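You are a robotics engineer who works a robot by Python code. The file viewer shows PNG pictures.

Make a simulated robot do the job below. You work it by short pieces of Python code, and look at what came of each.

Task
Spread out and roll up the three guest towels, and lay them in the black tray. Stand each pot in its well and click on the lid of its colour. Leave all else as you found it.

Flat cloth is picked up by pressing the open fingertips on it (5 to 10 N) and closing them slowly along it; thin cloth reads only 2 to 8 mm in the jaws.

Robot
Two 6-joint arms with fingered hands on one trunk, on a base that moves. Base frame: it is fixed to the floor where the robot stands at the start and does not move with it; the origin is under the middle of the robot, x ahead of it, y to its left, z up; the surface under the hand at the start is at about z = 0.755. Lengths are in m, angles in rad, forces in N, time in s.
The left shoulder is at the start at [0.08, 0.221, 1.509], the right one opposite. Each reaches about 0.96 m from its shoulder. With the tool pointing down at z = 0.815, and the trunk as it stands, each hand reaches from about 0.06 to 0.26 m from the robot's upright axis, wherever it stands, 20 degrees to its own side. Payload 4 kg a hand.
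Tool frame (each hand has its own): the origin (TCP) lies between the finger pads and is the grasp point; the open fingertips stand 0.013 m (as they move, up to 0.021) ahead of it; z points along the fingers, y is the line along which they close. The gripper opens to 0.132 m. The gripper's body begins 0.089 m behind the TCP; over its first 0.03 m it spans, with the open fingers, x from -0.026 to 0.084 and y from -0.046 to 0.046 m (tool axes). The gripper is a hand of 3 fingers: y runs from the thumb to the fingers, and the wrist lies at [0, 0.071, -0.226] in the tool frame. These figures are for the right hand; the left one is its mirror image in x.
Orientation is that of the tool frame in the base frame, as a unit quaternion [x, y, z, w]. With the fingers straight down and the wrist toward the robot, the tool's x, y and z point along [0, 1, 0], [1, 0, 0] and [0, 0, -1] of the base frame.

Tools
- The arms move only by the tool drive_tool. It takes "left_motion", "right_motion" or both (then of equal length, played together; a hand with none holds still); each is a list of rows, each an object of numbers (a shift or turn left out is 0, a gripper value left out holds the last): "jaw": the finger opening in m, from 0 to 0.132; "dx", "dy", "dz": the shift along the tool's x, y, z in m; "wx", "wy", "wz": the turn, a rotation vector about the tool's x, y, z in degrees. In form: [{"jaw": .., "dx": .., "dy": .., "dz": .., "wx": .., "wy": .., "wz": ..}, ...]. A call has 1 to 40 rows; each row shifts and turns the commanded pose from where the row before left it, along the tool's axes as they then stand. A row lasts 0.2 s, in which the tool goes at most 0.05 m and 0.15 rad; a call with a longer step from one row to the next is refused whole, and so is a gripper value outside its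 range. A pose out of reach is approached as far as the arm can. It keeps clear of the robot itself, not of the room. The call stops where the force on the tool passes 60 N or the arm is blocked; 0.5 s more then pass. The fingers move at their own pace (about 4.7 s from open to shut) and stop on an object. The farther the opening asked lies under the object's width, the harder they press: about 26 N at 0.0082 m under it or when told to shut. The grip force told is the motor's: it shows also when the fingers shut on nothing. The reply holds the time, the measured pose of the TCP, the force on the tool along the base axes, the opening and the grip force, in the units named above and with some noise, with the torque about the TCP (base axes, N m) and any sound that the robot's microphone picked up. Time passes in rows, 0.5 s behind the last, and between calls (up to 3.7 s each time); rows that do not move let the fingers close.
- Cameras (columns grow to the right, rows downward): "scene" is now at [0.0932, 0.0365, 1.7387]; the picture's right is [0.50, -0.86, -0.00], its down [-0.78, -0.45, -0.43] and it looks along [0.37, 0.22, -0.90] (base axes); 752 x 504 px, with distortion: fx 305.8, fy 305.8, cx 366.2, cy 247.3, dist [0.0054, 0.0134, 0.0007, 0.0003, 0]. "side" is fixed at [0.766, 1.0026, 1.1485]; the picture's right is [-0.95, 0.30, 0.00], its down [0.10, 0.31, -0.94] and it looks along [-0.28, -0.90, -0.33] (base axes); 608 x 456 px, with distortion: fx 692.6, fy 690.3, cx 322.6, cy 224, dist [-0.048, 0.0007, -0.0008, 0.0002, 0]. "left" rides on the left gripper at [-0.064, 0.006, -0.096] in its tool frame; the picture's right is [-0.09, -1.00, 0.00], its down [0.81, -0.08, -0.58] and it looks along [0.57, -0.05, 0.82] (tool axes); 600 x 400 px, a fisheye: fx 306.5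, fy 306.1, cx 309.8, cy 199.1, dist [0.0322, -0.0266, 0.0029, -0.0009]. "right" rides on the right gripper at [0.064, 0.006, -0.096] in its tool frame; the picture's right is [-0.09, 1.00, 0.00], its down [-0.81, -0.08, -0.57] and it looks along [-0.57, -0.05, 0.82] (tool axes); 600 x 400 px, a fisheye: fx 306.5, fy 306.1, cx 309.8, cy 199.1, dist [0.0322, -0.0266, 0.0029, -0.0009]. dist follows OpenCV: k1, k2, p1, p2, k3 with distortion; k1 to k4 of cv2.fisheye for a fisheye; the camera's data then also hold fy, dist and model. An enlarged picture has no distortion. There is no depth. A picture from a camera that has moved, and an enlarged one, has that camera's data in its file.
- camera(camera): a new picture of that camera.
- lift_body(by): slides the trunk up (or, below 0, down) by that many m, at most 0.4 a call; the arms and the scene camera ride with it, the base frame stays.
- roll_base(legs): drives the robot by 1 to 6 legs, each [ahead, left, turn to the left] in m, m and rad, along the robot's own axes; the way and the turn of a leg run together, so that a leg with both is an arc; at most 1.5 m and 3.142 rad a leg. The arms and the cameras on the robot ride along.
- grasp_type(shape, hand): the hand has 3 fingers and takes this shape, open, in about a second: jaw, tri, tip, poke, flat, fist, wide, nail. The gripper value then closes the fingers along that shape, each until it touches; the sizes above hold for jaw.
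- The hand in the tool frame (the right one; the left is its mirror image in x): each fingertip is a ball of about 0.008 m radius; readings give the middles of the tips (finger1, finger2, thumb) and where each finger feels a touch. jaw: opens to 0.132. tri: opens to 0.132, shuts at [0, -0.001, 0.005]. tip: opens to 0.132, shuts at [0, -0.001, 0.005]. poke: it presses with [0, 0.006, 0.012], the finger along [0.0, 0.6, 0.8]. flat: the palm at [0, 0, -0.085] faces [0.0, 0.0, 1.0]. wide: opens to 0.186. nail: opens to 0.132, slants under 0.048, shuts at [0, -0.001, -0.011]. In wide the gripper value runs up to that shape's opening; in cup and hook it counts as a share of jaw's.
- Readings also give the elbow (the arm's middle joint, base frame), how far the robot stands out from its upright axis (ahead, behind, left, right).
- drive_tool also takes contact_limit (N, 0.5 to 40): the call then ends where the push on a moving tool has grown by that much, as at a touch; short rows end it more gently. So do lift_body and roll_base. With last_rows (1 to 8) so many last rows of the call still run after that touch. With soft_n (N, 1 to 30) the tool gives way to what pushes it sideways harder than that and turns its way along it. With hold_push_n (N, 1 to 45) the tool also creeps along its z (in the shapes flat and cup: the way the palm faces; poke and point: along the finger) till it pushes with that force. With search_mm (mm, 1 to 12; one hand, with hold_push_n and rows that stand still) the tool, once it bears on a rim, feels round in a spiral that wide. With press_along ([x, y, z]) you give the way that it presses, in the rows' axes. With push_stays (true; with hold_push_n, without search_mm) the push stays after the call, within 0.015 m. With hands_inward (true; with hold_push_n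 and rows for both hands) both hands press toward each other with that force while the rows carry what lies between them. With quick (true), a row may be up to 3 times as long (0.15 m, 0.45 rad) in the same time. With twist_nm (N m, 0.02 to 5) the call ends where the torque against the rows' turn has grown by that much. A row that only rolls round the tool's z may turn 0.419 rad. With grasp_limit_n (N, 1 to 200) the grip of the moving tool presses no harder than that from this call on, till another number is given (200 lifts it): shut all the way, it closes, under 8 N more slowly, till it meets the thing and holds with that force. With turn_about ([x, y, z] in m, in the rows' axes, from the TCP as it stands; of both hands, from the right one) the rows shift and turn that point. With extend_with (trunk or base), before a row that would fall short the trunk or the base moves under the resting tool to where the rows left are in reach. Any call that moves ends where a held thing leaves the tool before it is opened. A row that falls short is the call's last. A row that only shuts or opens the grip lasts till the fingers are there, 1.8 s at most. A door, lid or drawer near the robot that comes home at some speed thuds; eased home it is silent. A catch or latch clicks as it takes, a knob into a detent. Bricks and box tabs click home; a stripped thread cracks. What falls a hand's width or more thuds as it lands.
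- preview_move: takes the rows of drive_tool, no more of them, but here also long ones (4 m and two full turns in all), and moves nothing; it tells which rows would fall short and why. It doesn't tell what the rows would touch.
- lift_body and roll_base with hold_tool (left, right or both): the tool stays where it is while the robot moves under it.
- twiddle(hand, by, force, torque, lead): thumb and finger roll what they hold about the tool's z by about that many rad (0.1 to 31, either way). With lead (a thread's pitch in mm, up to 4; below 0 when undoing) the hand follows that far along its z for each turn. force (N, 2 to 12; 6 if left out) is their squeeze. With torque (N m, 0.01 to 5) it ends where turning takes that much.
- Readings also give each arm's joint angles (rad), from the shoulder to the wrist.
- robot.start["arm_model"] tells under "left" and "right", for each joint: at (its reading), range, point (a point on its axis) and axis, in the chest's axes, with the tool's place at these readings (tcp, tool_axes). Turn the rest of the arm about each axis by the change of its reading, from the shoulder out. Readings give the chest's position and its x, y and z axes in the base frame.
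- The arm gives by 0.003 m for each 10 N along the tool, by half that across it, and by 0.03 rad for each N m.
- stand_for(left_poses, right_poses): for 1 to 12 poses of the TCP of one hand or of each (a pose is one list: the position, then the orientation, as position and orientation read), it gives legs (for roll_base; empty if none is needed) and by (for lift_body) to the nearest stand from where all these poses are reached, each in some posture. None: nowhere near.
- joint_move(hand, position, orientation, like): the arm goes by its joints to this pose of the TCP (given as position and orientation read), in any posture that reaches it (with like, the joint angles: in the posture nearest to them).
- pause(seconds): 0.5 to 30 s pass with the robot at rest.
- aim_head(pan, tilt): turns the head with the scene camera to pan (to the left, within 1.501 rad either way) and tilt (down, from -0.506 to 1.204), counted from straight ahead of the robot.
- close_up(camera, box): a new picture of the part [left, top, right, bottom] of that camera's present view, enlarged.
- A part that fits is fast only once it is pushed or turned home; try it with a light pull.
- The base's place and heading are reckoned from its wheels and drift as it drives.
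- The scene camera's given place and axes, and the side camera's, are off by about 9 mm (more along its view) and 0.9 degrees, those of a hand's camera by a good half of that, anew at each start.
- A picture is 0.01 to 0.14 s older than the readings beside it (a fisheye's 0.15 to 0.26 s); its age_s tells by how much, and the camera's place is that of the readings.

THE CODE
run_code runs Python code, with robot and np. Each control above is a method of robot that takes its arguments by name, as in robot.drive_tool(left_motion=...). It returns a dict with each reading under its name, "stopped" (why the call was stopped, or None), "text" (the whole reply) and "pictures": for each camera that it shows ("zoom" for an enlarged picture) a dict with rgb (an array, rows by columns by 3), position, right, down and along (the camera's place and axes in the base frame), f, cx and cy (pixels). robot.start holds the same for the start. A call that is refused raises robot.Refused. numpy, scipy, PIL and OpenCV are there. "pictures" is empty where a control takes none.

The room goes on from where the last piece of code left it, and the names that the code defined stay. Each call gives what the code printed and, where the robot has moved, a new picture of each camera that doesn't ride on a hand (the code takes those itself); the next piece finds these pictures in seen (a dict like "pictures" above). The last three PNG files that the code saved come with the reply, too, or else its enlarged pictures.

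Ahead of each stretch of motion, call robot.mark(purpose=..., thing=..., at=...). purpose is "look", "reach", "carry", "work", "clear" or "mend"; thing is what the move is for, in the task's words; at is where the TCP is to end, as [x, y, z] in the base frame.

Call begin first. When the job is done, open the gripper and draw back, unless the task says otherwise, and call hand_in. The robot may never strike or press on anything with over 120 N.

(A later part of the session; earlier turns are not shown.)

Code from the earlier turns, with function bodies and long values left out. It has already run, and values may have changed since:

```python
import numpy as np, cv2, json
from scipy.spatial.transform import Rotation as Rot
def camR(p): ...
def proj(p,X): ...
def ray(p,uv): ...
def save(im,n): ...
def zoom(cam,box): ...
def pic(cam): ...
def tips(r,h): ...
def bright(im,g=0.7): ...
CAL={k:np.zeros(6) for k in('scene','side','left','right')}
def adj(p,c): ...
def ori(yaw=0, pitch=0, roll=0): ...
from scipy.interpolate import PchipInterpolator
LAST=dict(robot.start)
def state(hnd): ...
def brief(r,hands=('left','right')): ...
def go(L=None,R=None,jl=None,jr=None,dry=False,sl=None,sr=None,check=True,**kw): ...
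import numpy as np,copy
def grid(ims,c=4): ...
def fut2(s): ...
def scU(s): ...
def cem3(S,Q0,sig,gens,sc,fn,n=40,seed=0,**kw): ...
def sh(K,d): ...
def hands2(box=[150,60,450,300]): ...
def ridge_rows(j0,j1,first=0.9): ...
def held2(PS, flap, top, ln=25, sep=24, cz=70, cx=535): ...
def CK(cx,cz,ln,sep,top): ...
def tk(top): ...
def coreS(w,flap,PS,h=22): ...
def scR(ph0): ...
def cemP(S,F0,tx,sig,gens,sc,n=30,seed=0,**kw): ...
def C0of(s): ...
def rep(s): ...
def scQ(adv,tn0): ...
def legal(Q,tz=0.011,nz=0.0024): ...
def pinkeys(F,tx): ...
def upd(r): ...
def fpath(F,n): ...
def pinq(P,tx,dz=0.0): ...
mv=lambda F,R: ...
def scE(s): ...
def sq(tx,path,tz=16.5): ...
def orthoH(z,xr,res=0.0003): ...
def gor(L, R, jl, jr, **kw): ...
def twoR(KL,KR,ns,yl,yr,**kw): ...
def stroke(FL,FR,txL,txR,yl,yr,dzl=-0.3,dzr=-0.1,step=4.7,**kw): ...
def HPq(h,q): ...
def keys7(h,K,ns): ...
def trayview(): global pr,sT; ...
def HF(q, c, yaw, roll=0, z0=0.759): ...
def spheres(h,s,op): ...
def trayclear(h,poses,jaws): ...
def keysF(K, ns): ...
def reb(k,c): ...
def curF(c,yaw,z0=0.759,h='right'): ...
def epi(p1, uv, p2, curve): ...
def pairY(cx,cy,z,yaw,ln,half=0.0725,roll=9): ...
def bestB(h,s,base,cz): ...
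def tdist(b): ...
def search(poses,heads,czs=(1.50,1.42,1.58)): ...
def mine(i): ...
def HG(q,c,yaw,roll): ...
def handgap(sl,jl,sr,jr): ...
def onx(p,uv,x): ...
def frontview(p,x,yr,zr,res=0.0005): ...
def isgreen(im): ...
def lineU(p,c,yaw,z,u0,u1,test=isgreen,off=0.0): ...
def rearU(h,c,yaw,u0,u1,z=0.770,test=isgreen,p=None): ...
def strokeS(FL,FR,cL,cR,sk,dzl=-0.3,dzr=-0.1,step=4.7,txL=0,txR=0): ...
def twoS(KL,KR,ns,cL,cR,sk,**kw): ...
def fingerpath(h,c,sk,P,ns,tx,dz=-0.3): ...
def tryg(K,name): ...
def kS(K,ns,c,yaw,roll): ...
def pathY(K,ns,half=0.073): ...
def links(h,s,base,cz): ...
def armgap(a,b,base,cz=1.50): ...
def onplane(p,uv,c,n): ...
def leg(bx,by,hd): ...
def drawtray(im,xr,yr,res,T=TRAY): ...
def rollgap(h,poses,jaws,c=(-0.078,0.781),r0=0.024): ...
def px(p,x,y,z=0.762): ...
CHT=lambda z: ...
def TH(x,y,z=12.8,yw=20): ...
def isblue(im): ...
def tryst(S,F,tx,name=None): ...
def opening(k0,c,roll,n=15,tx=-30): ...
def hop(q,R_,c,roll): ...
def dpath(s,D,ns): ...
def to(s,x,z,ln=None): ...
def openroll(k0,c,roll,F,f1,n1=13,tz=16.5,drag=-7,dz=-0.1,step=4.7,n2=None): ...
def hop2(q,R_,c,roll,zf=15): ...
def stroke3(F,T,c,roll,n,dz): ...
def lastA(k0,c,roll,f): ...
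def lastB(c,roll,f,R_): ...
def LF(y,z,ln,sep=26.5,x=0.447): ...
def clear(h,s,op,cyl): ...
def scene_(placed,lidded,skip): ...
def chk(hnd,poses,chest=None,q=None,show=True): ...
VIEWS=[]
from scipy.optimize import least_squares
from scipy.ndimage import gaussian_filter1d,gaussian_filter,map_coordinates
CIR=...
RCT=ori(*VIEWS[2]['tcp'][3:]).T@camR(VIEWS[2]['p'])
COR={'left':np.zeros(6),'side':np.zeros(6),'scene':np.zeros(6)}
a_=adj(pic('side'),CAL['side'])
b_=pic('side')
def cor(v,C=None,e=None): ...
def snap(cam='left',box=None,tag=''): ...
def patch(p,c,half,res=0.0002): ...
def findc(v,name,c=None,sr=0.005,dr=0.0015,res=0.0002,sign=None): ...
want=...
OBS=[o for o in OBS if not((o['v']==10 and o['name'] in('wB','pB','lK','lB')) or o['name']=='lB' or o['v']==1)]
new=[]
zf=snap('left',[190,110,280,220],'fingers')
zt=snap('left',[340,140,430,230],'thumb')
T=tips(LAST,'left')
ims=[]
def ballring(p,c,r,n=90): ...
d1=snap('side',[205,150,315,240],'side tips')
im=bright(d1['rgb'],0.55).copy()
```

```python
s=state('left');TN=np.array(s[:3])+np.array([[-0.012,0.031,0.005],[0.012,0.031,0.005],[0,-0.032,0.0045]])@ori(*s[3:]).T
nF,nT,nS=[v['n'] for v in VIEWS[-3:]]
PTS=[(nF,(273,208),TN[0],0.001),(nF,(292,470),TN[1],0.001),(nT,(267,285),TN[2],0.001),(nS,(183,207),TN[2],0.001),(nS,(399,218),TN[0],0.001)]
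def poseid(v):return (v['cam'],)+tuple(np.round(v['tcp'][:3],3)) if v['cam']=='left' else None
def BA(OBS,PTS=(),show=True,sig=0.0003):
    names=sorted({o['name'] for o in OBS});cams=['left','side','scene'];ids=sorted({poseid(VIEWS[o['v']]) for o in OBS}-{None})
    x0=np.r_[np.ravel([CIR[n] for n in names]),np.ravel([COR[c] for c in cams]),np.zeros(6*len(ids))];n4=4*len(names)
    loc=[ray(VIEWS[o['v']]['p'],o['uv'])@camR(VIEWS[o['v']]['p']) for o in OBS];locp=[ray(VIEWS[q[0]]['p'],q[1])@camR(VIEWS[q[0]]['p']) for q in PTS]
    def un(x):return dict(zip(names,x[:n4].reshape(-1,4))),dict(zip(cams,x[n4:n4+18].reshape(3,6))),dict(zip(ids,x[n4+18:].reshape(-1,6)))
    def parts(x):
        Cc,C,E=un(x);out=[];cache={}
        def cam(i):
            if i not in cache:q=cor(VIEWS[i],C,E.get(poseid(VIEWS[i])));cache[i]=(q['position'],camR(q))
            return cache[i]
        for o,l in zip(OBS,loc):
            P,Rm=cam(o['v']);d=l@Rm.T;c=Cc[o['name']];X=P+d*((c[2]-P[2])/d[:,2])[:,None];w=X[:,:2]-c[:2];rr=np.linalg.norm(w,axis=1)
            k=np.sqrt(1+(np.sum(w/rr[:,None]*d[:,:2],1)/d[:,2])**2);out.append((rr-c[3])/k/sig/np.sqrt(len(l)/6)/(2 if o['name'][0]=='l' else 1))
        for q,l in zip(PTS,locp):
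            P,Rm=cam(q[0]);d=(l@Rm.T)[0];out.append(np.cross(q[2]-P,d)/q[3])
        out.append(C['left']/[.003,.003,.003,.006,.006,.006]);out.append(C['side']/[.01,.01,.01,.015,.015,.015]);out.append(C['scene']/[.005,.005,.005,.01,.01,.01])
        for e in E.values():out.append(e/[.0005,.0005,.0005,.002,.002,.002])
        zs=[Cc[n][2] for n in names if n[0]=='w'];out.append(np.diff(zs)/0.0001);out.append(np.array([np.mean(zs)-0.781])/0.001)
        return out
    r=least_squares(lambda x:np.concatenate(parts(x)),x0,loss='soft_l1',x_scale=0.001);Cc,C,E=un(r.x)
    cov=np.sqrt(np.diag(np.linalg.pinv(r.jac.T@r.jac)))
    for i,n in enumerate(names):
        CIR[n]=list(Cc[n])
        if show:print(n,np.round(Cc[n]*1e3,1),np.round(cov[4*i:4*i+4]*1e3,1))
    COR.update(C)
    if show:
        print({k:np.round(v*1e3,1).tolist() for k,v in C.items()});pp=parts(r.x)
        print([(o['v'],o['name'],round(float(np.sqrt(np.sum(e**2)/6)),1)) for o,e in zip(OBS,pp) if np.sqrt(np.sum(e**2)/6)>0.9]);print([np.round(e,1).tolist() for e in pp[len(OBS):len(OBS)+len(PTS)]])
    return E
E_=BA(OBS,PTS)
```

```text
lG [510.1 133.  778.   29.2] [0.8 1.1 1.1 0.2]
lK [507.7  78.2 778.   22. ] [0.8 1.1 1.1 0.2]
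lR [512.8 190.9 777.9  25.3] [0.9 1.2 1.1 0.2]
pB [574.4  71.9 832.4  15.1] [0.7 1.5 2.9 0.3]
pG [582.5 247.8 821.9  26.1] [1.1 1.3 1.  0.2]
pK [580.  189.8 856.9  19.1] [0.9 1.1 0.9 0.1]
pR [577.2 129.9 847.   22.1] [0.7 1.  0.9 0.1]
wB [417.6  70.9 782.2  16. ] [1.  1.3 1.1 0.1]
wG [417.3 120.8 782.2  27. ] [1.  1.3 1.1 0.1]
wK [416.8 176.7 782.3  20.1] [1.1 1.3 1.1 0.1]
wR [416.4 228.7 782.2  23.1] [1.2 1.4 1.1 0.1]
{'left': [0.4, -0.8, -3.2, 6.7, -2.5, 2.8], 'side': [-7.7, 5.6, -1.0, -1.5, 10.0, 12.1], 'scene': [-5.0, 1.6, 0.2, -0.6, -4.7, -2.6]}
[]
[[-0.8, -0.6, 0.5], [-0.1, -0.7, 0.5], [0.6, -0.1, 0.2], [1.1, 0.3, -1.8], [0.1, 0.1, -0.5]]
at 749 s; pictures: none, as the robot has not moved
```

```python
def coff(r):return -0.0005+((r+0.008)-np.sqrt((r+0.008)**2-0.012**2))/2
def jawat(r):return (r+0.008)+np.sqrt((r+0.008)**2-0.012**2)-0.0165
def over(c,z,yaw,r):
    a=np.radians(yaw);return np.r_[np.array(c[:2])-coff(r)*np.array([np.cos(a),np.sin(a)]),z,yaw,0,0]
def ease(keys,ns):
    # as spline, but comes to rest softly at the last key
    keys=np.array(keys,float);t=np.r_[0,np.cumsum(ns)];f=PchipInterpolator(np.r_[t,t[-1]+1],np.vstack([keys,keys[-1]]),axis=0);return list(f(np.arange(1,t[-1]+1)))
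def intool(X):
    s=state('left');return (np.asarray(X)-s[:3])@ori(*s[3:])
g=over(CIR['pB'],0.824,165,0.015);L=ease([state('left'),g],[4]);chk('left',L);print(jawat(0.015))
gor(L,None,0.038,None)
z1=snap('left',[215,85,405,275],'B around');o=findc(VIEWS[-1],'pB');print(np.round(o['fit']*1e3,1),intool(o['fit'][:3])*1e3)
im=bright(z1['rgb'],0.6);save(np.hstack([im,cv2.resize(o['vis'],(600,600))]),'h1.png')
d1=snap('side',[205,175,315,265],'side B');save(bright(d1['rgb'],0.55),'e1.png')
```

```text
left margin,row,joint (0.25, 0, 5) max step 0.08 end q [-0.56  0.33  1.12  0.27 -0.79  2.72]
0.02612141687034858
t 750.1 stopped None
  left [0.5758 0.0716 0.8243] [165.   0.   0.] jaw 0.0378 grip 0.0 F [-0.4, 0.2, 0.8]
[575.   71.7 832.4  14.9] [ 0.1321  0.839  -8.0707]
at 750 s; pictures: scene, side, h1.png, e1.png
```

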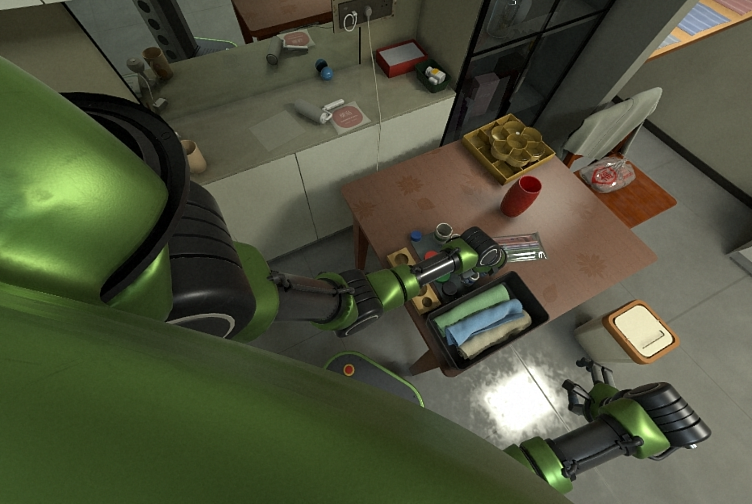

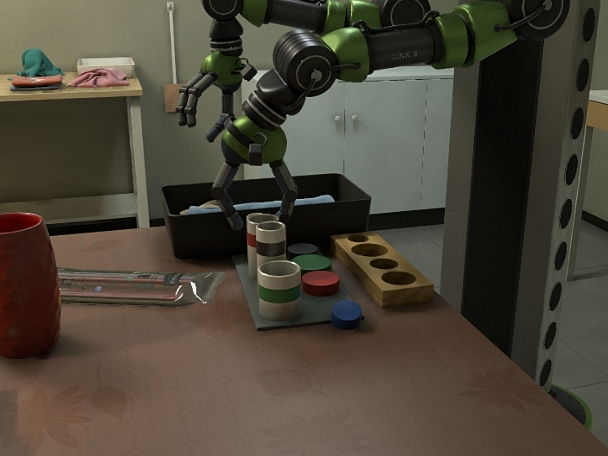

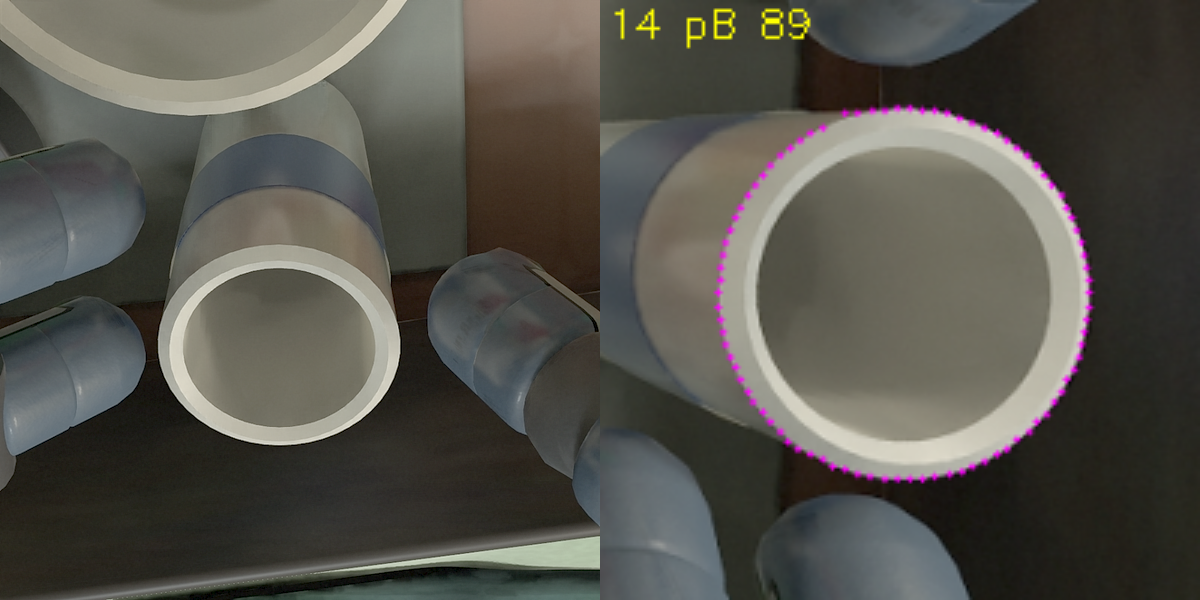

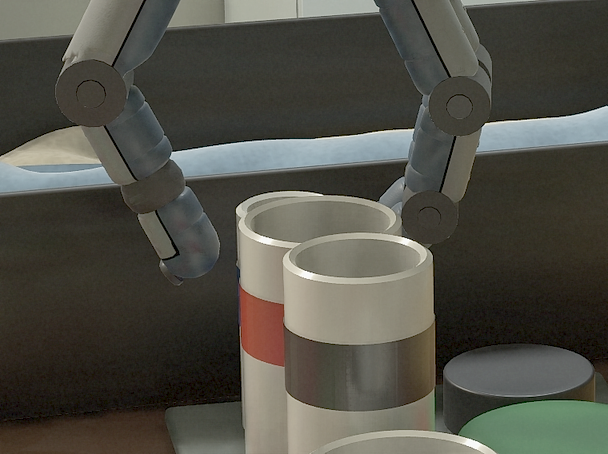

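```python
OBS.append(o)
r=upd(robot.drive_tool(left_motion=[{'jaw':0.031},{'jaw':0.016},{'dz':0.0}],grasp_limit_n=10));brief(r,['left']);print(r['left_fingertips'],[ (k,r[k]) for k in r if 'touch' in k or 'sound' in k])
z1=snap('left',[215,85,405,275],'B gripped');o=findc(VIEWS[-1],'pB');print(np.round(o['fit']*1e3,1),intool(o['fit'][:3])*1e3)
assert 0.02<r['left_grip_width']<0.03 and r['left_finger_force']>5
s=state('left');t=over(CIR['wB'],0.8535,165,0.015)
L=ease([s,s+[-0.002,0,0.022,0,0,0],[0.535,0.0715,0.868,165,0,0],[0.455,0.071,0.868,165,0,0],t],[2,3,3,3]);chk('left',L)
robot.mark(purpose='carry',thing='blue pot',at=[float(t[0]),float(t[1]),0.826])
gor(L+[t],None,None,None)
z1=snap('left',[215,45,405,275],'B hover');save(bright(z1['rgb'],0.6),'h1.png')
d1=snap('side',[315,165,415,265],'side B hover');save(bright(d1['rgb'],0.55),'e1.png')
```

```text
t 752.3 stopped None
  left [0.5756 0.0717 0.8239] [165.   0.   0.] jaw 0.0236 grip 9.6 F [-0.1, 0.1, 1.0]
[[-0.012, 0.0178, 0.0052], [0.0122, 0.0201, 0.0048], [0.0005, -0.0191, 0.0038]] [('left_touch', [[-0.0077, 0.0132, 0.0051], [0.0084, 0.0154, 0.0041], [0.0014, -0.0131, 0.0033]])]
[573.2  70.8 832.4  15. ] [ 1.4716  2.0803 -8.4707]
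left margin,row,joint (0.23, 7, 5) max step 0.10 end q [-0.54 -0.12  1.76  0.25 -0.98  2.76]
t 755.1 stopped None
  left [0.4188 0.0706 0.8538] [165.   0.   0.] jaw 0.0236 grip 9.4 F [0.0, -0.2, 0.1]
at 755 s; pictures: scene, side, h1.png, e1.png
```

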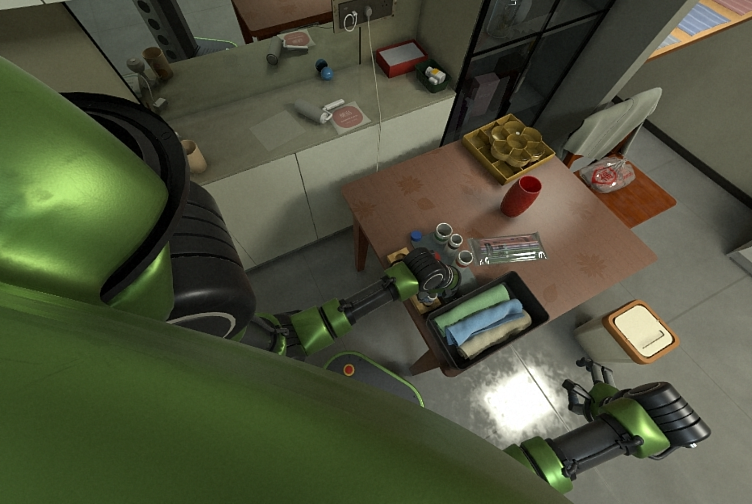

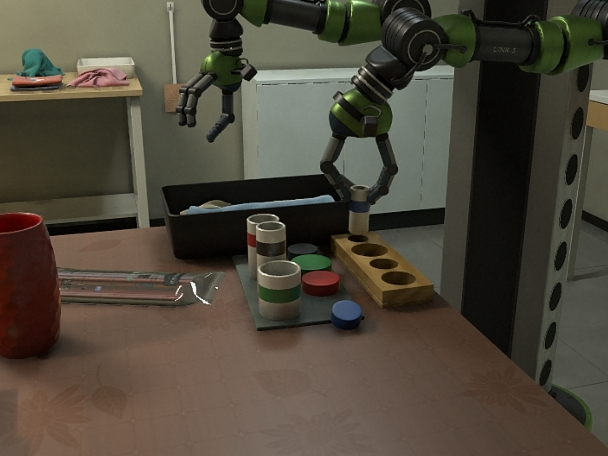

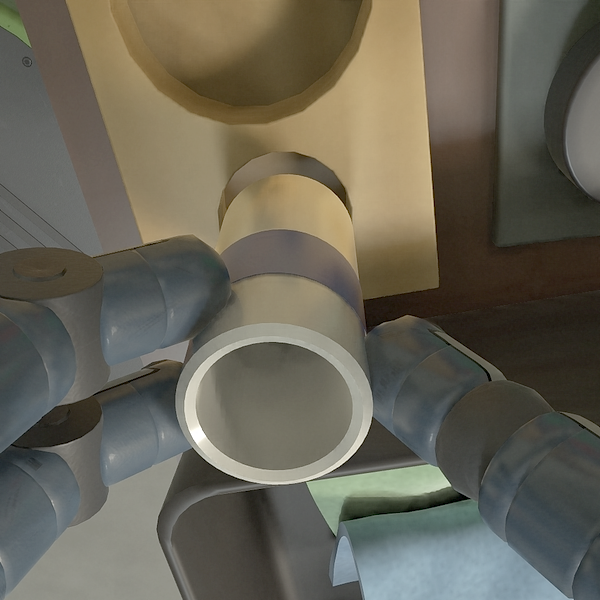

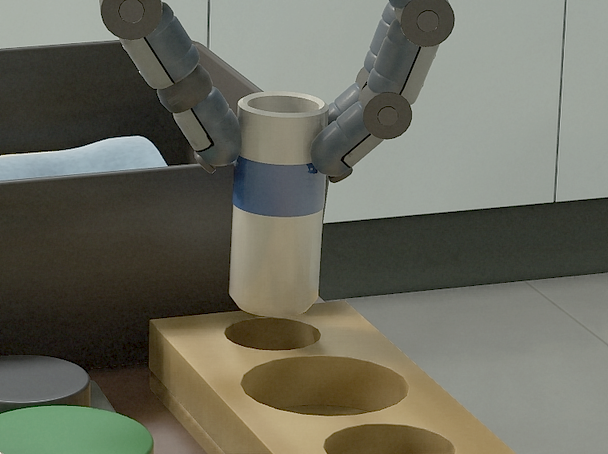

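```python
nH,nD=VIEWS[-2]['n'],VIEWS[-1]['n']
def ring(c,r,ax=(0,0,1),n=72):
    ax=np.array(ax,float);ax/=np.linalg.norm(ax);u=np.cross([0,1,0],ax);u/=np.linalg.norm(u);w=np.cross(ax,u);a=np.linspace(0,2*np.pi,n,endpoint=False)
    return np.array(c[:3])+r*(np.cos(a)[:,None]*u+np.sin(a)[:,None]*w)
def draw_(im,p,X,col=(255,0,255)):
    for u in proj(p,X):
        if abs(u[0])<5e3 and abs(u[1])<5e3:cv2.circle(im,(int(round(u[0]*16)),int(round(u[1]*16))),14,col,-1,cv2.LINE_AA,4)
    return im
s=state('left');top=np.array(s[:3])+ori(*s[3:])@np.array([0.0015,0.0021,-0.0085])
new=[findc(VIEWS[nH],'wG'),findc(VIEWS[nH],'wB',sr=0.003),findc(VIEWS[nD],'wB',sr=0.003),findc(VIEWS[nD],'wG',sr=0.003)]
for o in new:print(o['v'],o['name'],np.round(o['fit']*1e3,1),o['n'])
o1=findc(VIEWS[nH],'pB',c=list(top)+[0.015]);print(np.round(o1['fit']*1e3,1),np.round(top*1e3,1))
ims=[]
for n in(nH,nD):
    p=cor(VIEWS[n]);im=bright(p['rgb'],0.6).copy();c=o1['fit']
    for dz in(0,-0.035,-0.070):draw_(im,p,ring(c[:3]+[0,0,dz],0.015,n=48))
    draw_(im,p,ring(CIR['wB'],0.016,n=48),(0,255,255));ims.append(cv2.resize(im,None,fx=800/im.shape[0],fy=800/im.shape[0]))
save(np.hstack(ims),'h1.png')
```

```text
17 wG [417.4 119.9 782.2  27.2] 42
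17 wB [417.4  70.5 782.2  16. ] 46
18 wB [417.4  70.6 782.2  16. ] 86
18 wG [417.2 120.5 782.2  27. ] 87
[416.6  69.8 862.3  15. ] [416.4  69.7 862.3]
at 755 s; pictures: h1.png
```

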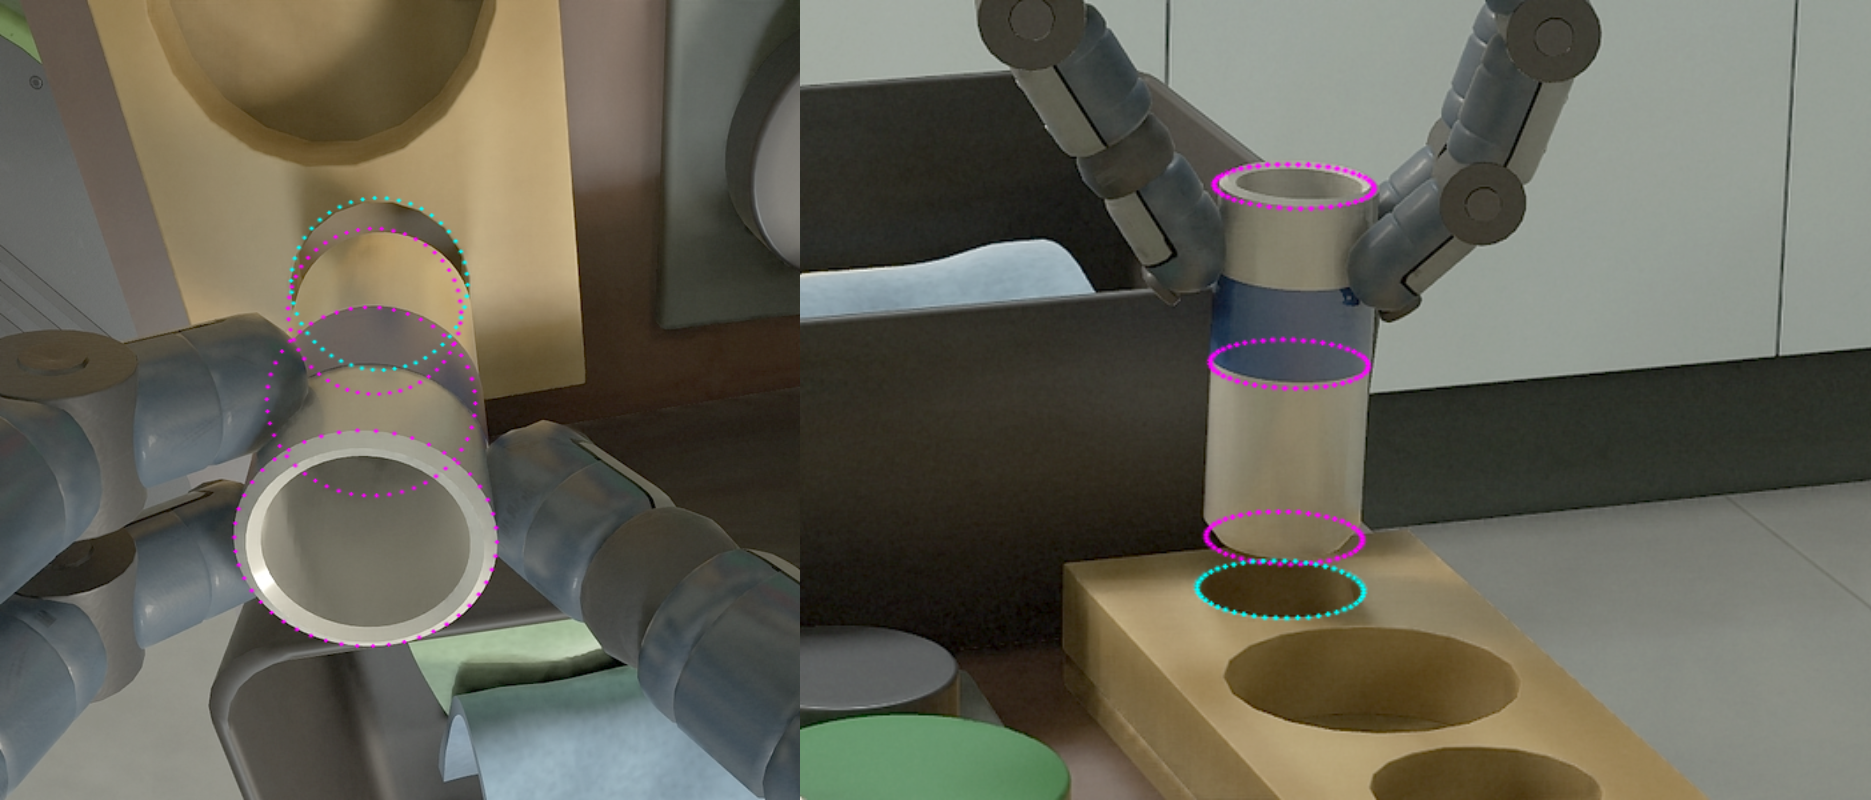

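```python
OBS+=[new[2],new[3]]
def down(d,lim=4,step=0.005,xy=(0,0),**kw):
    s=state('left');n=int(np.ceil(d/step));P=[s+np.array([xy[0]*min(1,i/1.5),xy[1]*min(1,i/1.5),-d*i/n,0,0,0]) for i in range(1,n+1)]
    return go(P,None,None,None,contact_limit=lim,**kw)
r=down(0.033,xy=(0.0003,0.0003));print(r['text'][:300],[(k,r[k]) for k in r if 'sound' in k])
z1=snap('left',[215,65,405,275],'B in');save(bright(z1['rgb'],0.6),'h1.png')
d1=snap('side',[315,175,415,275],'side B in');save(bright(d1['rgb'],0.55),'e1.png')
```

```text
t 757.4 stopped stopped in row 7 (left hand): the force on the tool changed by as much as was asked; the commanded pose now lies on the row's line, as far along as the tool got
  left [0.4192 0.0706 0.8248] [165.   0.   0.] jaw 0.0245 grip 10.1 F [0.0, 0.0, 1.0]
t: 757.4
left_position: [0.4192, 0.0706, 0.8248]
left_orientation: [-0.609, 0.793, 0.0, 0.0]
left_ft_force: [0.0, 0.0, 1.0]
left_torque: [0.02, 0.0, -0.04]
left_grip_width: 0.0245
left_finger_force: 10.1
left_shape: jaw
left_fingertips: [[-0.0122, 0.0179, 0.0039], [0.0116, 0.0194, 0.0042], [0.0005,  []
at 757 s; pictures: scene, side, h1.png, e1.png
```

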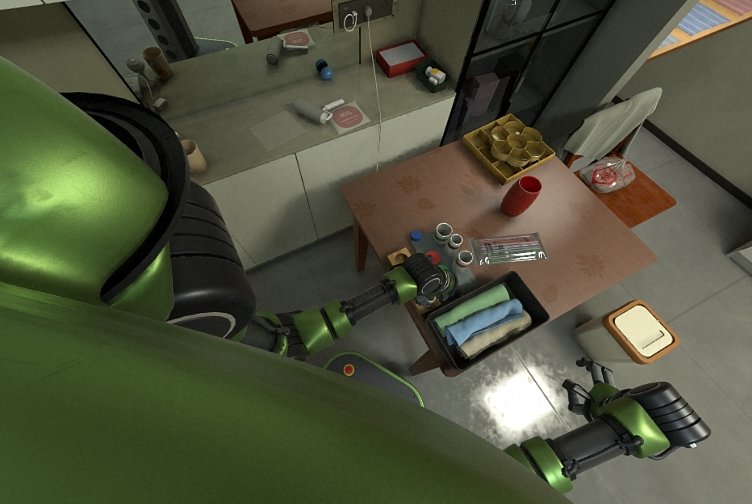

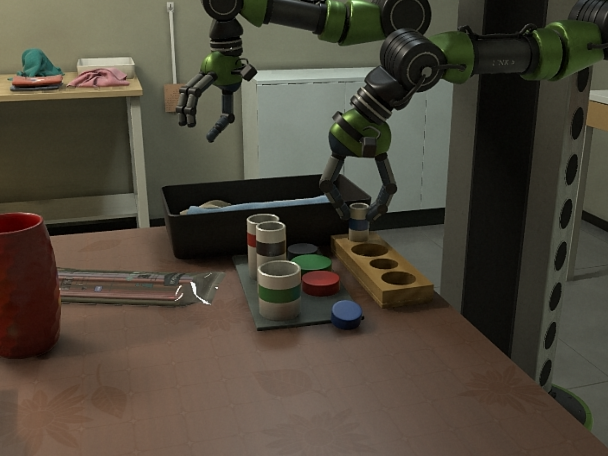

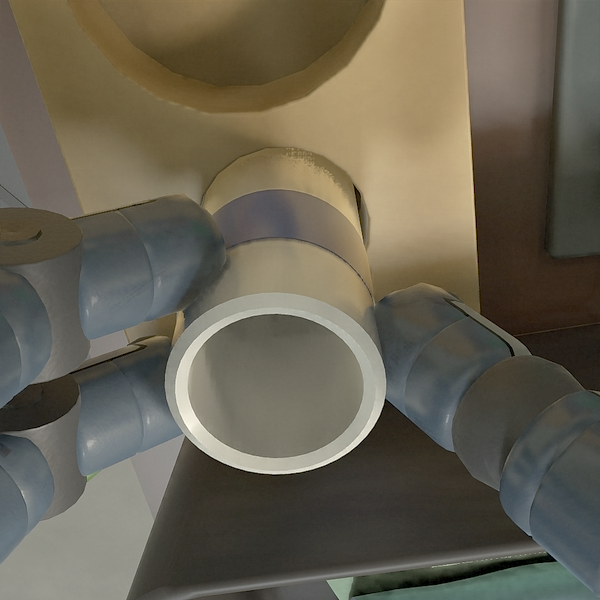

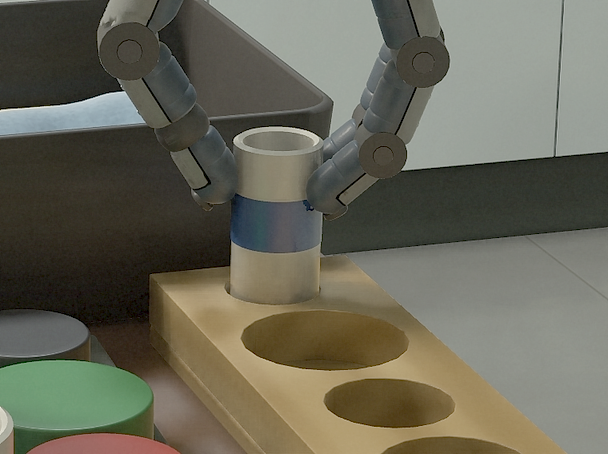

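```python
ALLC={k:list(v) for k,v in CIR.items()}
def obst(skip=()):
    o={}
    for k in 'BGKR':
        c=NOW['p'+k]
        if 'p'+k not in skip:o['p'+k]=[c[0],c[1],c[3],c[2]+0.001]
        c=NOW['l'+k]
        if 'l'+k not in skip:o['l'+k]=[c[0],c[1],c[3],c[2]+0.001]
    return o
NOW={k:list(v) for k,v in CIR.items()};NOW['pB']=[0.4173,0.0705,0.8333,0.015];NOW['lB']=[0.5095,0.289,0.777,0.019]
BOX=[(0.380,0.4535,0.046,0.262,0.7822),(0.3775,0.6955,-0.135,0.034,0.83)]
def pathclear(P,J,skip=()):
    J=np.broadcast_to(J,len(P));w=[clear('left',s,j,obst(skip))+(i,) for i,(s,j) in enumerate(zip(P,J))];return min(w)
def jramp(j0,j1,n,lead=0,rate=0.0055):
    return [float(j0+np.sign(j1-j0)*min(abs(j1-j0),rate*max(0,i+1-lead))) for i in range(n)]
def around(name,box=[195,65,425,295]):
    z1=snap('left',box,name+' around');o=findc(VIEWS[-1],name,c=NOW[name],sr=0.004);t=intool(o['fit'][:3]);print(name,np.round(o['fit']*1e3,1),o['n'],'tool',np.round(t*1e3,1),'want y %.1f'%(coff(NOW[name][3])*1e3))
    save(np.hstack([bright(z1['rgb'],0.6),cv2.resize(o['vis'],(600,600))]),'h1.png');return o,t
s=state('left');g=over(NOW['pG'],NOW['pG'][2]-0.0085,165,0.026)
L=[s,s+[0,0,0.002,0,0,0]]+ease([s+[0,0,0.002,0,0,0],s+[0.002,0.002,0.04,0,0,0],[0.47,0.15,0.888,165,0,0],[0.555,0.238,0.882,165,0,0],g+[0,0,0.035,0,0,0],g],[3,3,4,3,4])
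J=jramp(0.0245,0.036,5)+jramp(0.036,0.062,len(L)-5)
print(pathclear(L[2:],J[2:],['pB','pG']),pathclear(L[4:],J[4:],['pG']),pathclear(L[:-3],J[:-3],['pB']));chk('left',L)
robot.mark(purpose='clear',thing='blue pot',at=[float(v) for v in L[4][:3]])
robot.mark(purpose='reach',thing='green pot',at=[float(v) for v in g[:3]])
gor(L,None,J,None)
o,t=around('pG');d1=snap('side',[225,200,345,330],'side G');save(bright(d1['rgb'],0.55),'e1.png')
```

```text
(14, 'pK', 8) (14, 'pK', 6) (8, 'pG', 15)
left margin,row,joint (0.24, 4, 5) max step 0.12 end q [-0.22  0.5   0.81  0.56 -0.8   2.22]
t 762.1 stopped None
  left [0.5829 0.247  0.8124] [165.   0.   0.] jaw 0.0611 grip 0.1 F [-0.2, -0.2, 0.4]
pG [583.4 247.4 821.9  25.8] 90 tool [-0.5 -0.4 -9.5] want y 0.6
at 762 s; pictures: scene, side, h1.png, e1.png
```

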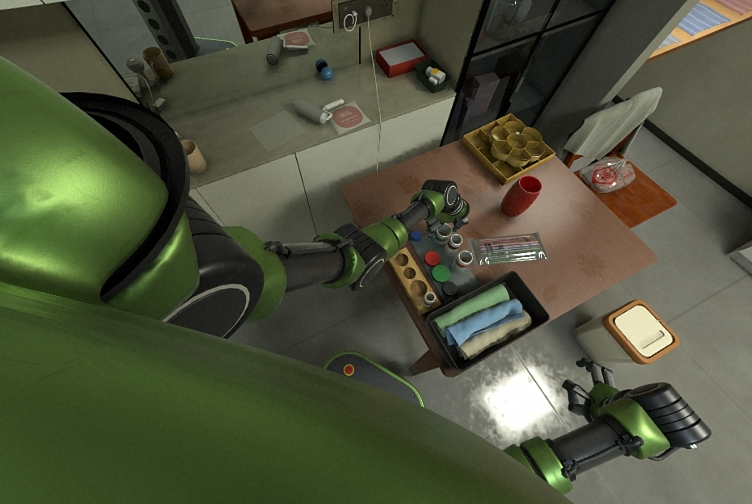

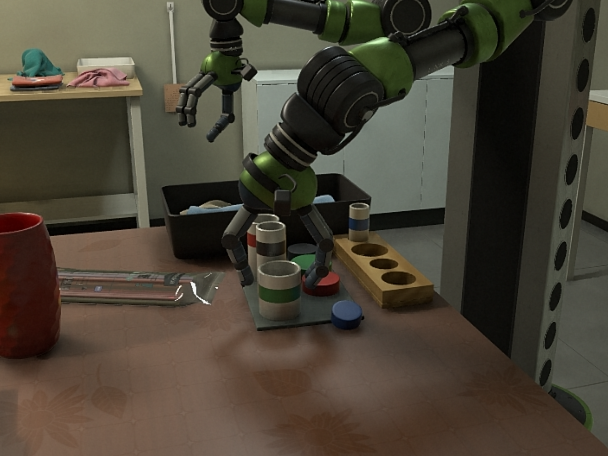

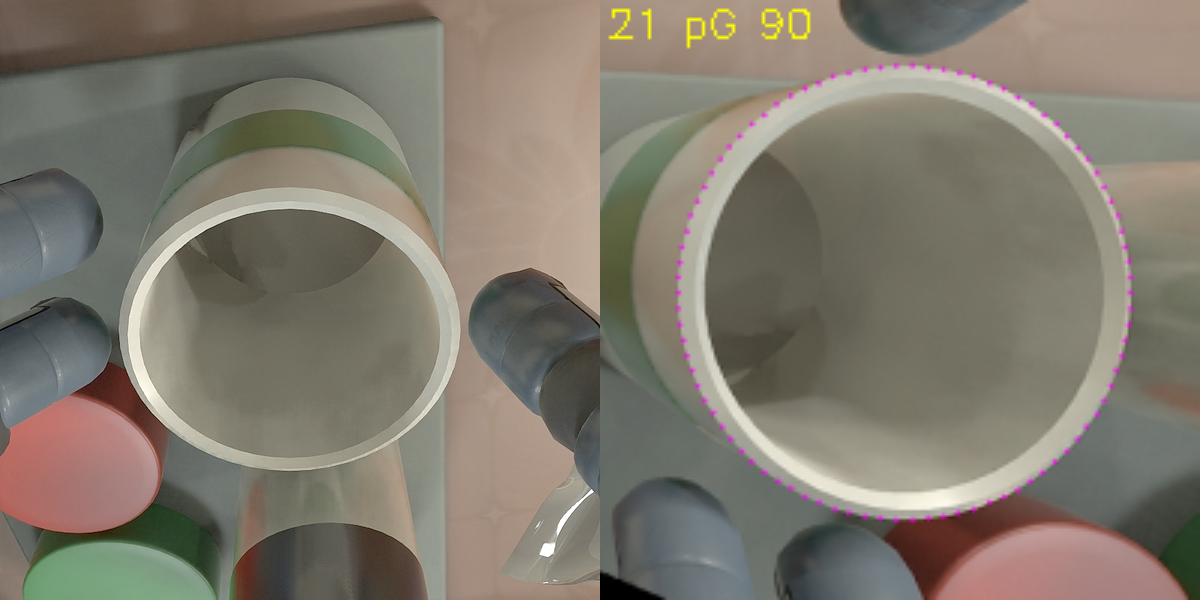

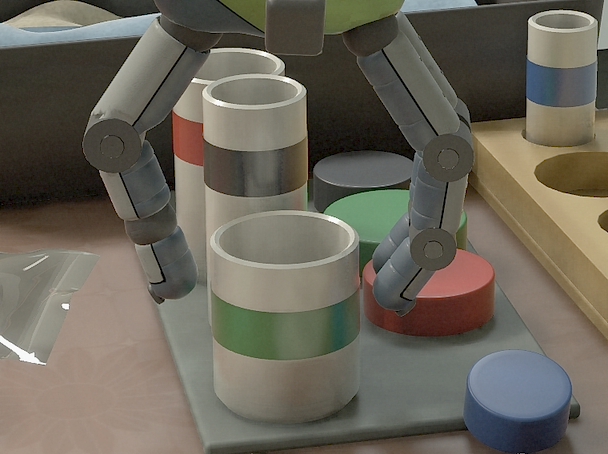

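```python
def grip(name,t,lim=10,under=0.010):
    r_=NOW[name][3];j=jawat(r_);dx=float(np.clip(t[0],-0.003,0.003));dy=float(np.clip(t[1]-coff(r_),-0.003,0.003))
    r=upd(robot.drive_tool(left_motion=[{'jaw':j+0.005,'dx':dx,'dy':dy},{'jaw':j-under},{'dz':0.0}],grasp_limit_n=lim));brief(r,['left']);print(r['left_fingertips'],r.get('left_touch'))
    z1=snap('left',[195,65,425,295],name+' gripped');o=findc(VIEWS[-1],name,c=NOW[name],sr=0.004);t=intool(o['fit'][:3]);print(np.round(o['fit']*1e3,1),np.round(t*1e3,1))
    assert j-0.006<r['left_grip_width']<j+0.003 and r['left_finger_force']>0.5*lim
    return t
def heldclear(P,r_,dzb,skip):
    w=(9,)
    for i,s in enumerate(P):
        zb=s[2]-dzb
        for n,(x,y,rr,t) in obst(skip).items():
            d=max(np.hypot(s[0]-x,s[1]-y)-rr-r_,zb-t)
            if d<w[0]:w=(d,n,i)
        for k,(x0,x1,y0,y1,t) in enumerate(BOX):
            d=max(np.hypot(max(x0-s[0],s[0]-x1,0),max(y0-s[1],s[1]-y1,0))-r_,zb-t)
            if d<w[0]:w=(d,('rack','tray')[k],i)
    return (round(w[0]*1e3),)+w[1:]
def at(c,z,yaw,t):
    return np.r_[np.array(c[:2])-(ori(yaw,0,0)@np.array([t[0],t[1],0]))[:2],z,yaw,0,0]
def hoverlook(name,well,t,box,sbox):
    global nH,nD
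    snap('left',box,name+' hover');snap('side',sbox,'side '+name);nH,nD=VIEWS[-2]['n'],VIEWS[-1]['n']
    s=state('left');top=np.array(s[:3])+ori(*s[3:])@t;r_=NOW[name][3]
    for n in(nH,nD):
        o=findc(VIEWS[n],well,sr=0.003,dr=0.0006)
        if o:print(n,well,np.round(o['fit']*1e3,1),o['n'])
    o1=findc(VIEWS[nH],name,c=list(top)+[r_],sr=0.003);print('rim',np.round(o1['fit']*1e3,1),np.round(top*1e3,1));ims=[];h=CIR[name][2]-0.7605
    for n in(nH,nD):
        p=cor(VIEWS[n]);im=bright(p['rgb'],0.6).copy();c=o1['fit']
        for dz in(0,-h+0.0045):draw_(im,p,ring(c[:3]+[0,0,dz],r_,n=48))
        draw_(im,p,ring(CIR[well],CIR[well][3],n=48),(0,255,255));ims.append(cv2.resize(im,None,fx=750/im.shape[0],fy=750/im.shape[0]))
    save(np.hstack(ims),'h1.png');return o1['fit']
CIR['wB'][:2]=[0.4174,0.0705];CIR['wG'][:2]=[0.4172,0.1204]
tG=grip('pG',t)
s=state('left');zp=s[2];e=at(CIR['wG'],zp+0.029,165,tG)
L=ease([s,s+[-0.003,0.002,0.022,0,0,0],[0.525,0.243,zp+0.045,165,0,0],[0.455,0.195,zp+0.047,165,0,0],e+[0.004,0.012,0.012,0,0,0],e],[2,3,3,3,3]);chk('left',L)
print(pathclear(L,0.049,['pG']),heldclear(L[2:],0.026,zp-0.7605,['pG']))
robot.mark(purpose='carry',thing='green pot',at=[float(e[0]),float(e[1]),float(zp+0.001)])
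gor(L+[e],None,None,None)
c=hoverlook('pG','wG',tG,[195,35,425,295],[315,180,425,290])
```

```text
t 763.7 stopped None
  left [0.5843 0.2475 0.8129] [165.   0.   0.] jaw 0.0456 grip 10.1 F [-0.2, 0.3, 0.8]
[[-0.0124, 0.0301, 0.0054], [0.0127, 0.0316, 0.0057], [-0.0001, -0.031, 0.0031]] [[-0.0097, 0.0246, 0.0048], [0.0101, 0.0249, 0.0054], [0.0013, -0.0242, 0.0039]]
[582.7 246.2 821.9  26.1] [ 1.7  1.2 -9. ]
left margin,row,joint (0.43, 13, 5) max step 0.14 end q [-0.39 -0.11  1.71  0.35 -0.99  2.58]
(19, 'pK', 3) (7, 'rack', 11)
t 767.0 stopped None
  left [0.4183 0.1217 0.8422] [165.   0.   0.] jaw 0.0456 grip 10.3 F [-0.1, -0.4, -0.7]
24 wG [417.  118.3 782.2  27.5] 42
25 wG [417.  120.4 782.2  27.1] 67
rim [416.9 120.5 851.2  26.1] [416.7 120.4 851.2]
at 767 s; pictures: scene, side, h1.png
```

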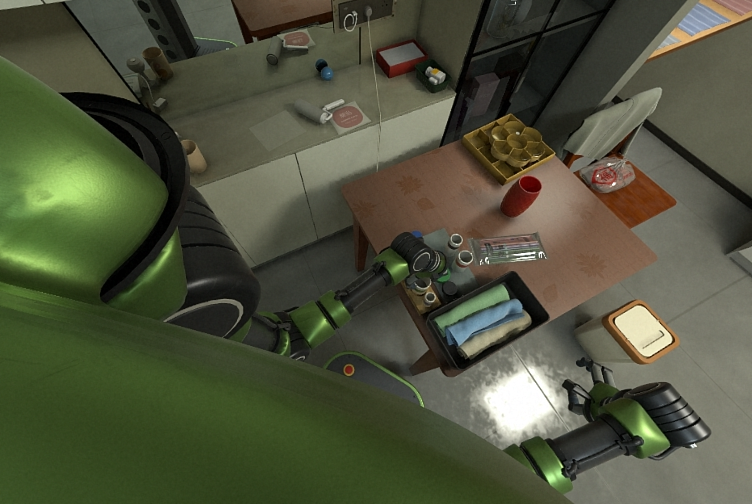

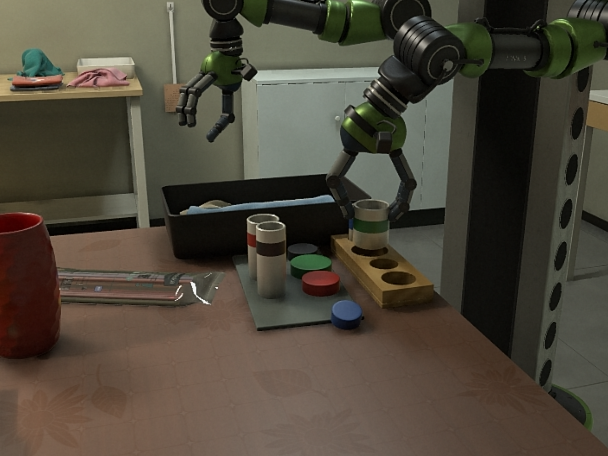

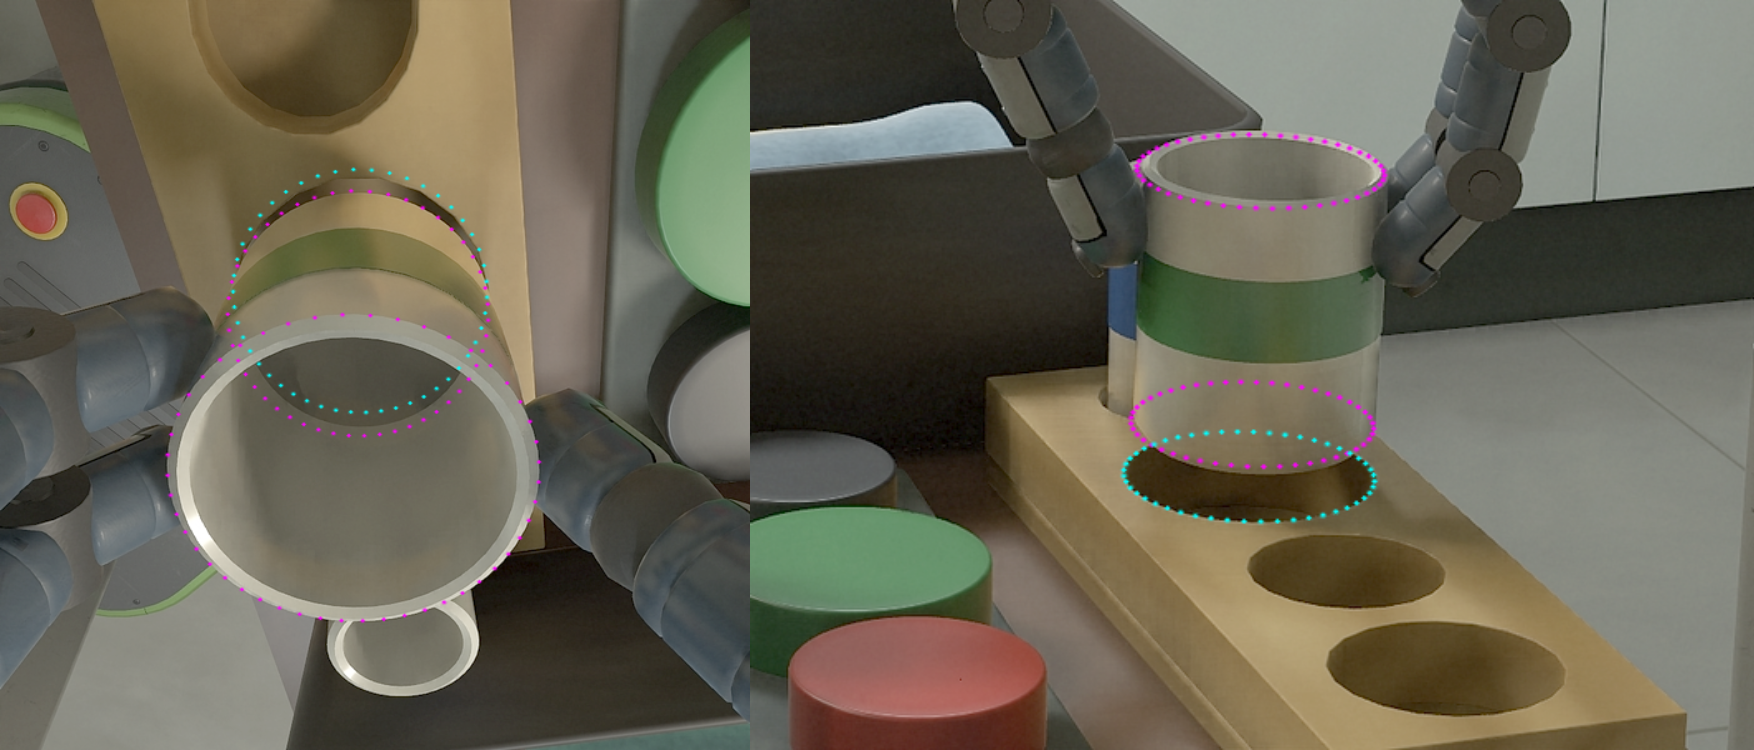

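```python
r=down(0.033,xy=(0.0005,-0.0011));print(state('left')[2]-zp)
z1=snap('left',[195,45,425,295],'G in');save(bright(z1['rgb'],0.6),'h1.png');s=state('left')
o1=findc(VIEWS[-1],'pG',c=list(np.array(s[:3])+ori(*s[3:])@tG)+[0.026],sr=0.003);print(np.round(o1['fit']*1e3,1));NOW['pG']=list(o1['fit'])
snap('left',[230,0,390,100],'wK from G');o=findc(VIEWS[-1],'wK',sr=0.004,dr=0.0006);print(o and (np.round(o['fit']*1e3,1),o['n']))
d1=snap('side',[315,185,425,295],'side G in');save(bright(d1['rgb'],0.55),'e1.png')
```

```text
t 769.1 stopped stopped in row 7 (left hand): the force on the tool changed by as much as was asked; the commanded pose now lies on the row's line, as far along as the tool got
  left [0.4191 0.1207 0.8144] [165.   -0.1   0.1] jaw 0.0459 grip 10.4 F [0.2, -0.1, 1.1]
0.0015000000000000568
[417.7 119.  823.4  26.2]
(array([417.9, 175.7, 782.3,  20.1]), 90)
at 769 s; pictures: scene, side, h1.png, e1.png
```

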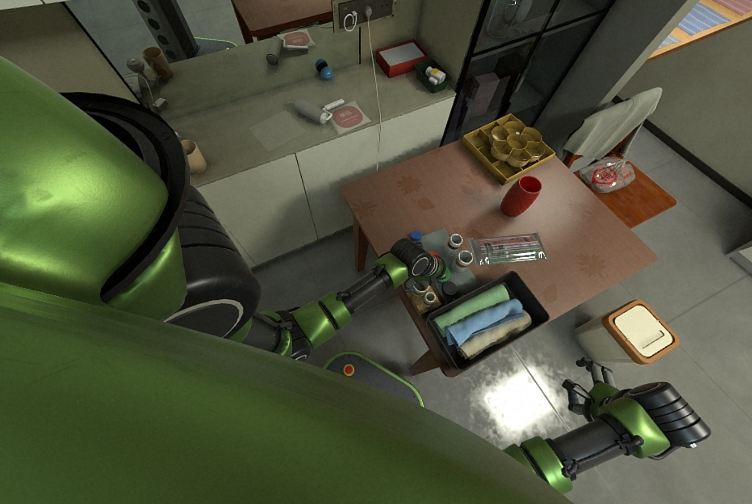

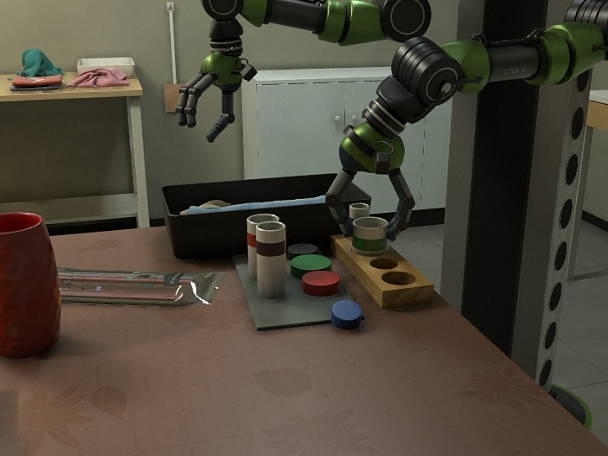

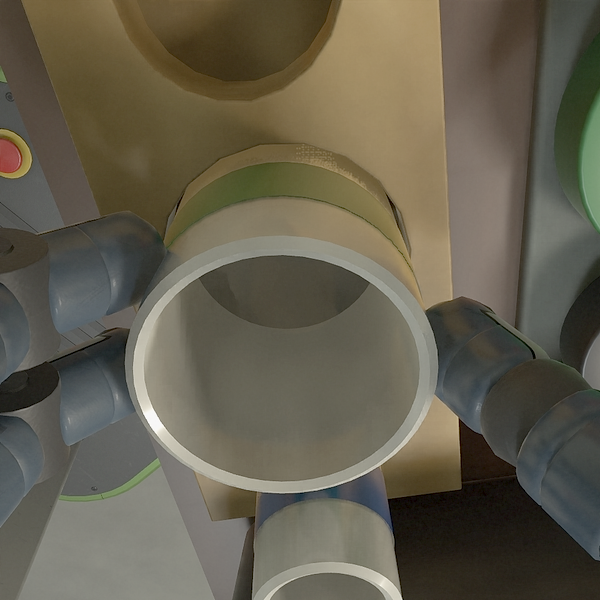

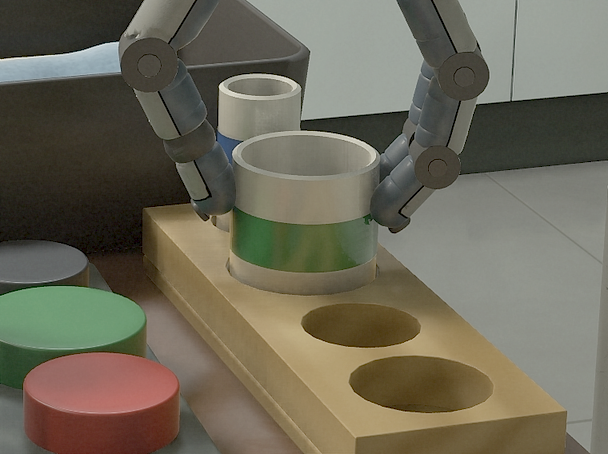

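```python
CIR['wK'][:2]=[0.4174,0.1757];CIR['wR'][:2]=[0.4170,0.2277]
def toff(r_):return np.array([0.0015,coff(r_)+0.0006,0])
def grip(name,t,lim=10,under=0.010,box=[195,65,425,295]):
    r_=NOW[name][3];j=jawat(r_);d=np.clip(t-toff(r_),-0.003,0.003)
    r=upd(robot.drive_tool(left_motion=[{'jaw':j+0.004,'dx':float(d[0]),'dy':float(d[1])},{'jaw':j-under},{'dz':0.0}],grasp_limit_n=lim));brief(r,['left']);print(r['left_fingertips'],r.get('left_touch'))
    z1=snap('left',box,name+' gripped');o=findc(VIEWS[-1],name,c=NOW[name],sr=0.004);t=intool(o['fit'][:3]);print(np.round(o['fit']*1e3,1),np.round(t*1e3,1))
    assert j-0.006<r['left_grip_width']<j+0.003 and r['left_finger_force']>0.5*lim
    return t
s=state('left');g=at(NOW['pK'],NOW['pK'][2]-0.009,165,toff(0.019))
L=[s,s+[0,0,0.002,0,0,0]]+ease([s+[0,0,0.002,0,0,0],s+[0.003,0.004,0.04,0,0,0],[0.48,0.16,0.892,165,0,0],[0.555,0.187,0.897,165,0,0],g+[0,0,0.033,0,0,0],g],[3,3,3,2,4])
J=jramp(0.046,0.057,7)+jramp(0.057,0.047,len(L)-7)
print(pathclear(L[2:],J[2:],['pG','pK']),pathclear(L[4:],J[4:],['pK']),pathclear(L[:-3],J[:-3],['pG']));chk('left',L)
robot.mark(purpose='clear',thing='green pot',at=[float(v) for v in L[4][:3]])
robot.mark(purpose='reach',thing='black pot',at=[float(v) for v in g[:3]])
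gor(L,None,J,None)
o,t=around('pK');d1=snap('side',[215,170,345,320],'side K');save(bright(d1['rgb'],0.55),'e1.png')
```

```text
(32, 'pB', 0) (17, 'pG', 0) (6, 'pK', 13)
left margin,row,joint (0.42, 5, 5) max step 0.10 end q [-0.33  0.39  1.09  0.43 -0.91  2.44]
t 773.4 stopped None
  left [0.5817 0.1903 0.8481] [165.    0.    0.2] jaw 0.0471 grip 0.0 F [-0.1, -0.1, 0.7]
pK [580.2 189.1 856.9  18.8] 80 tool [ 1.5  1.1 -8.8] want y 0.9
at 773 s; pictures: scene, side, h1.png, e1.png
```

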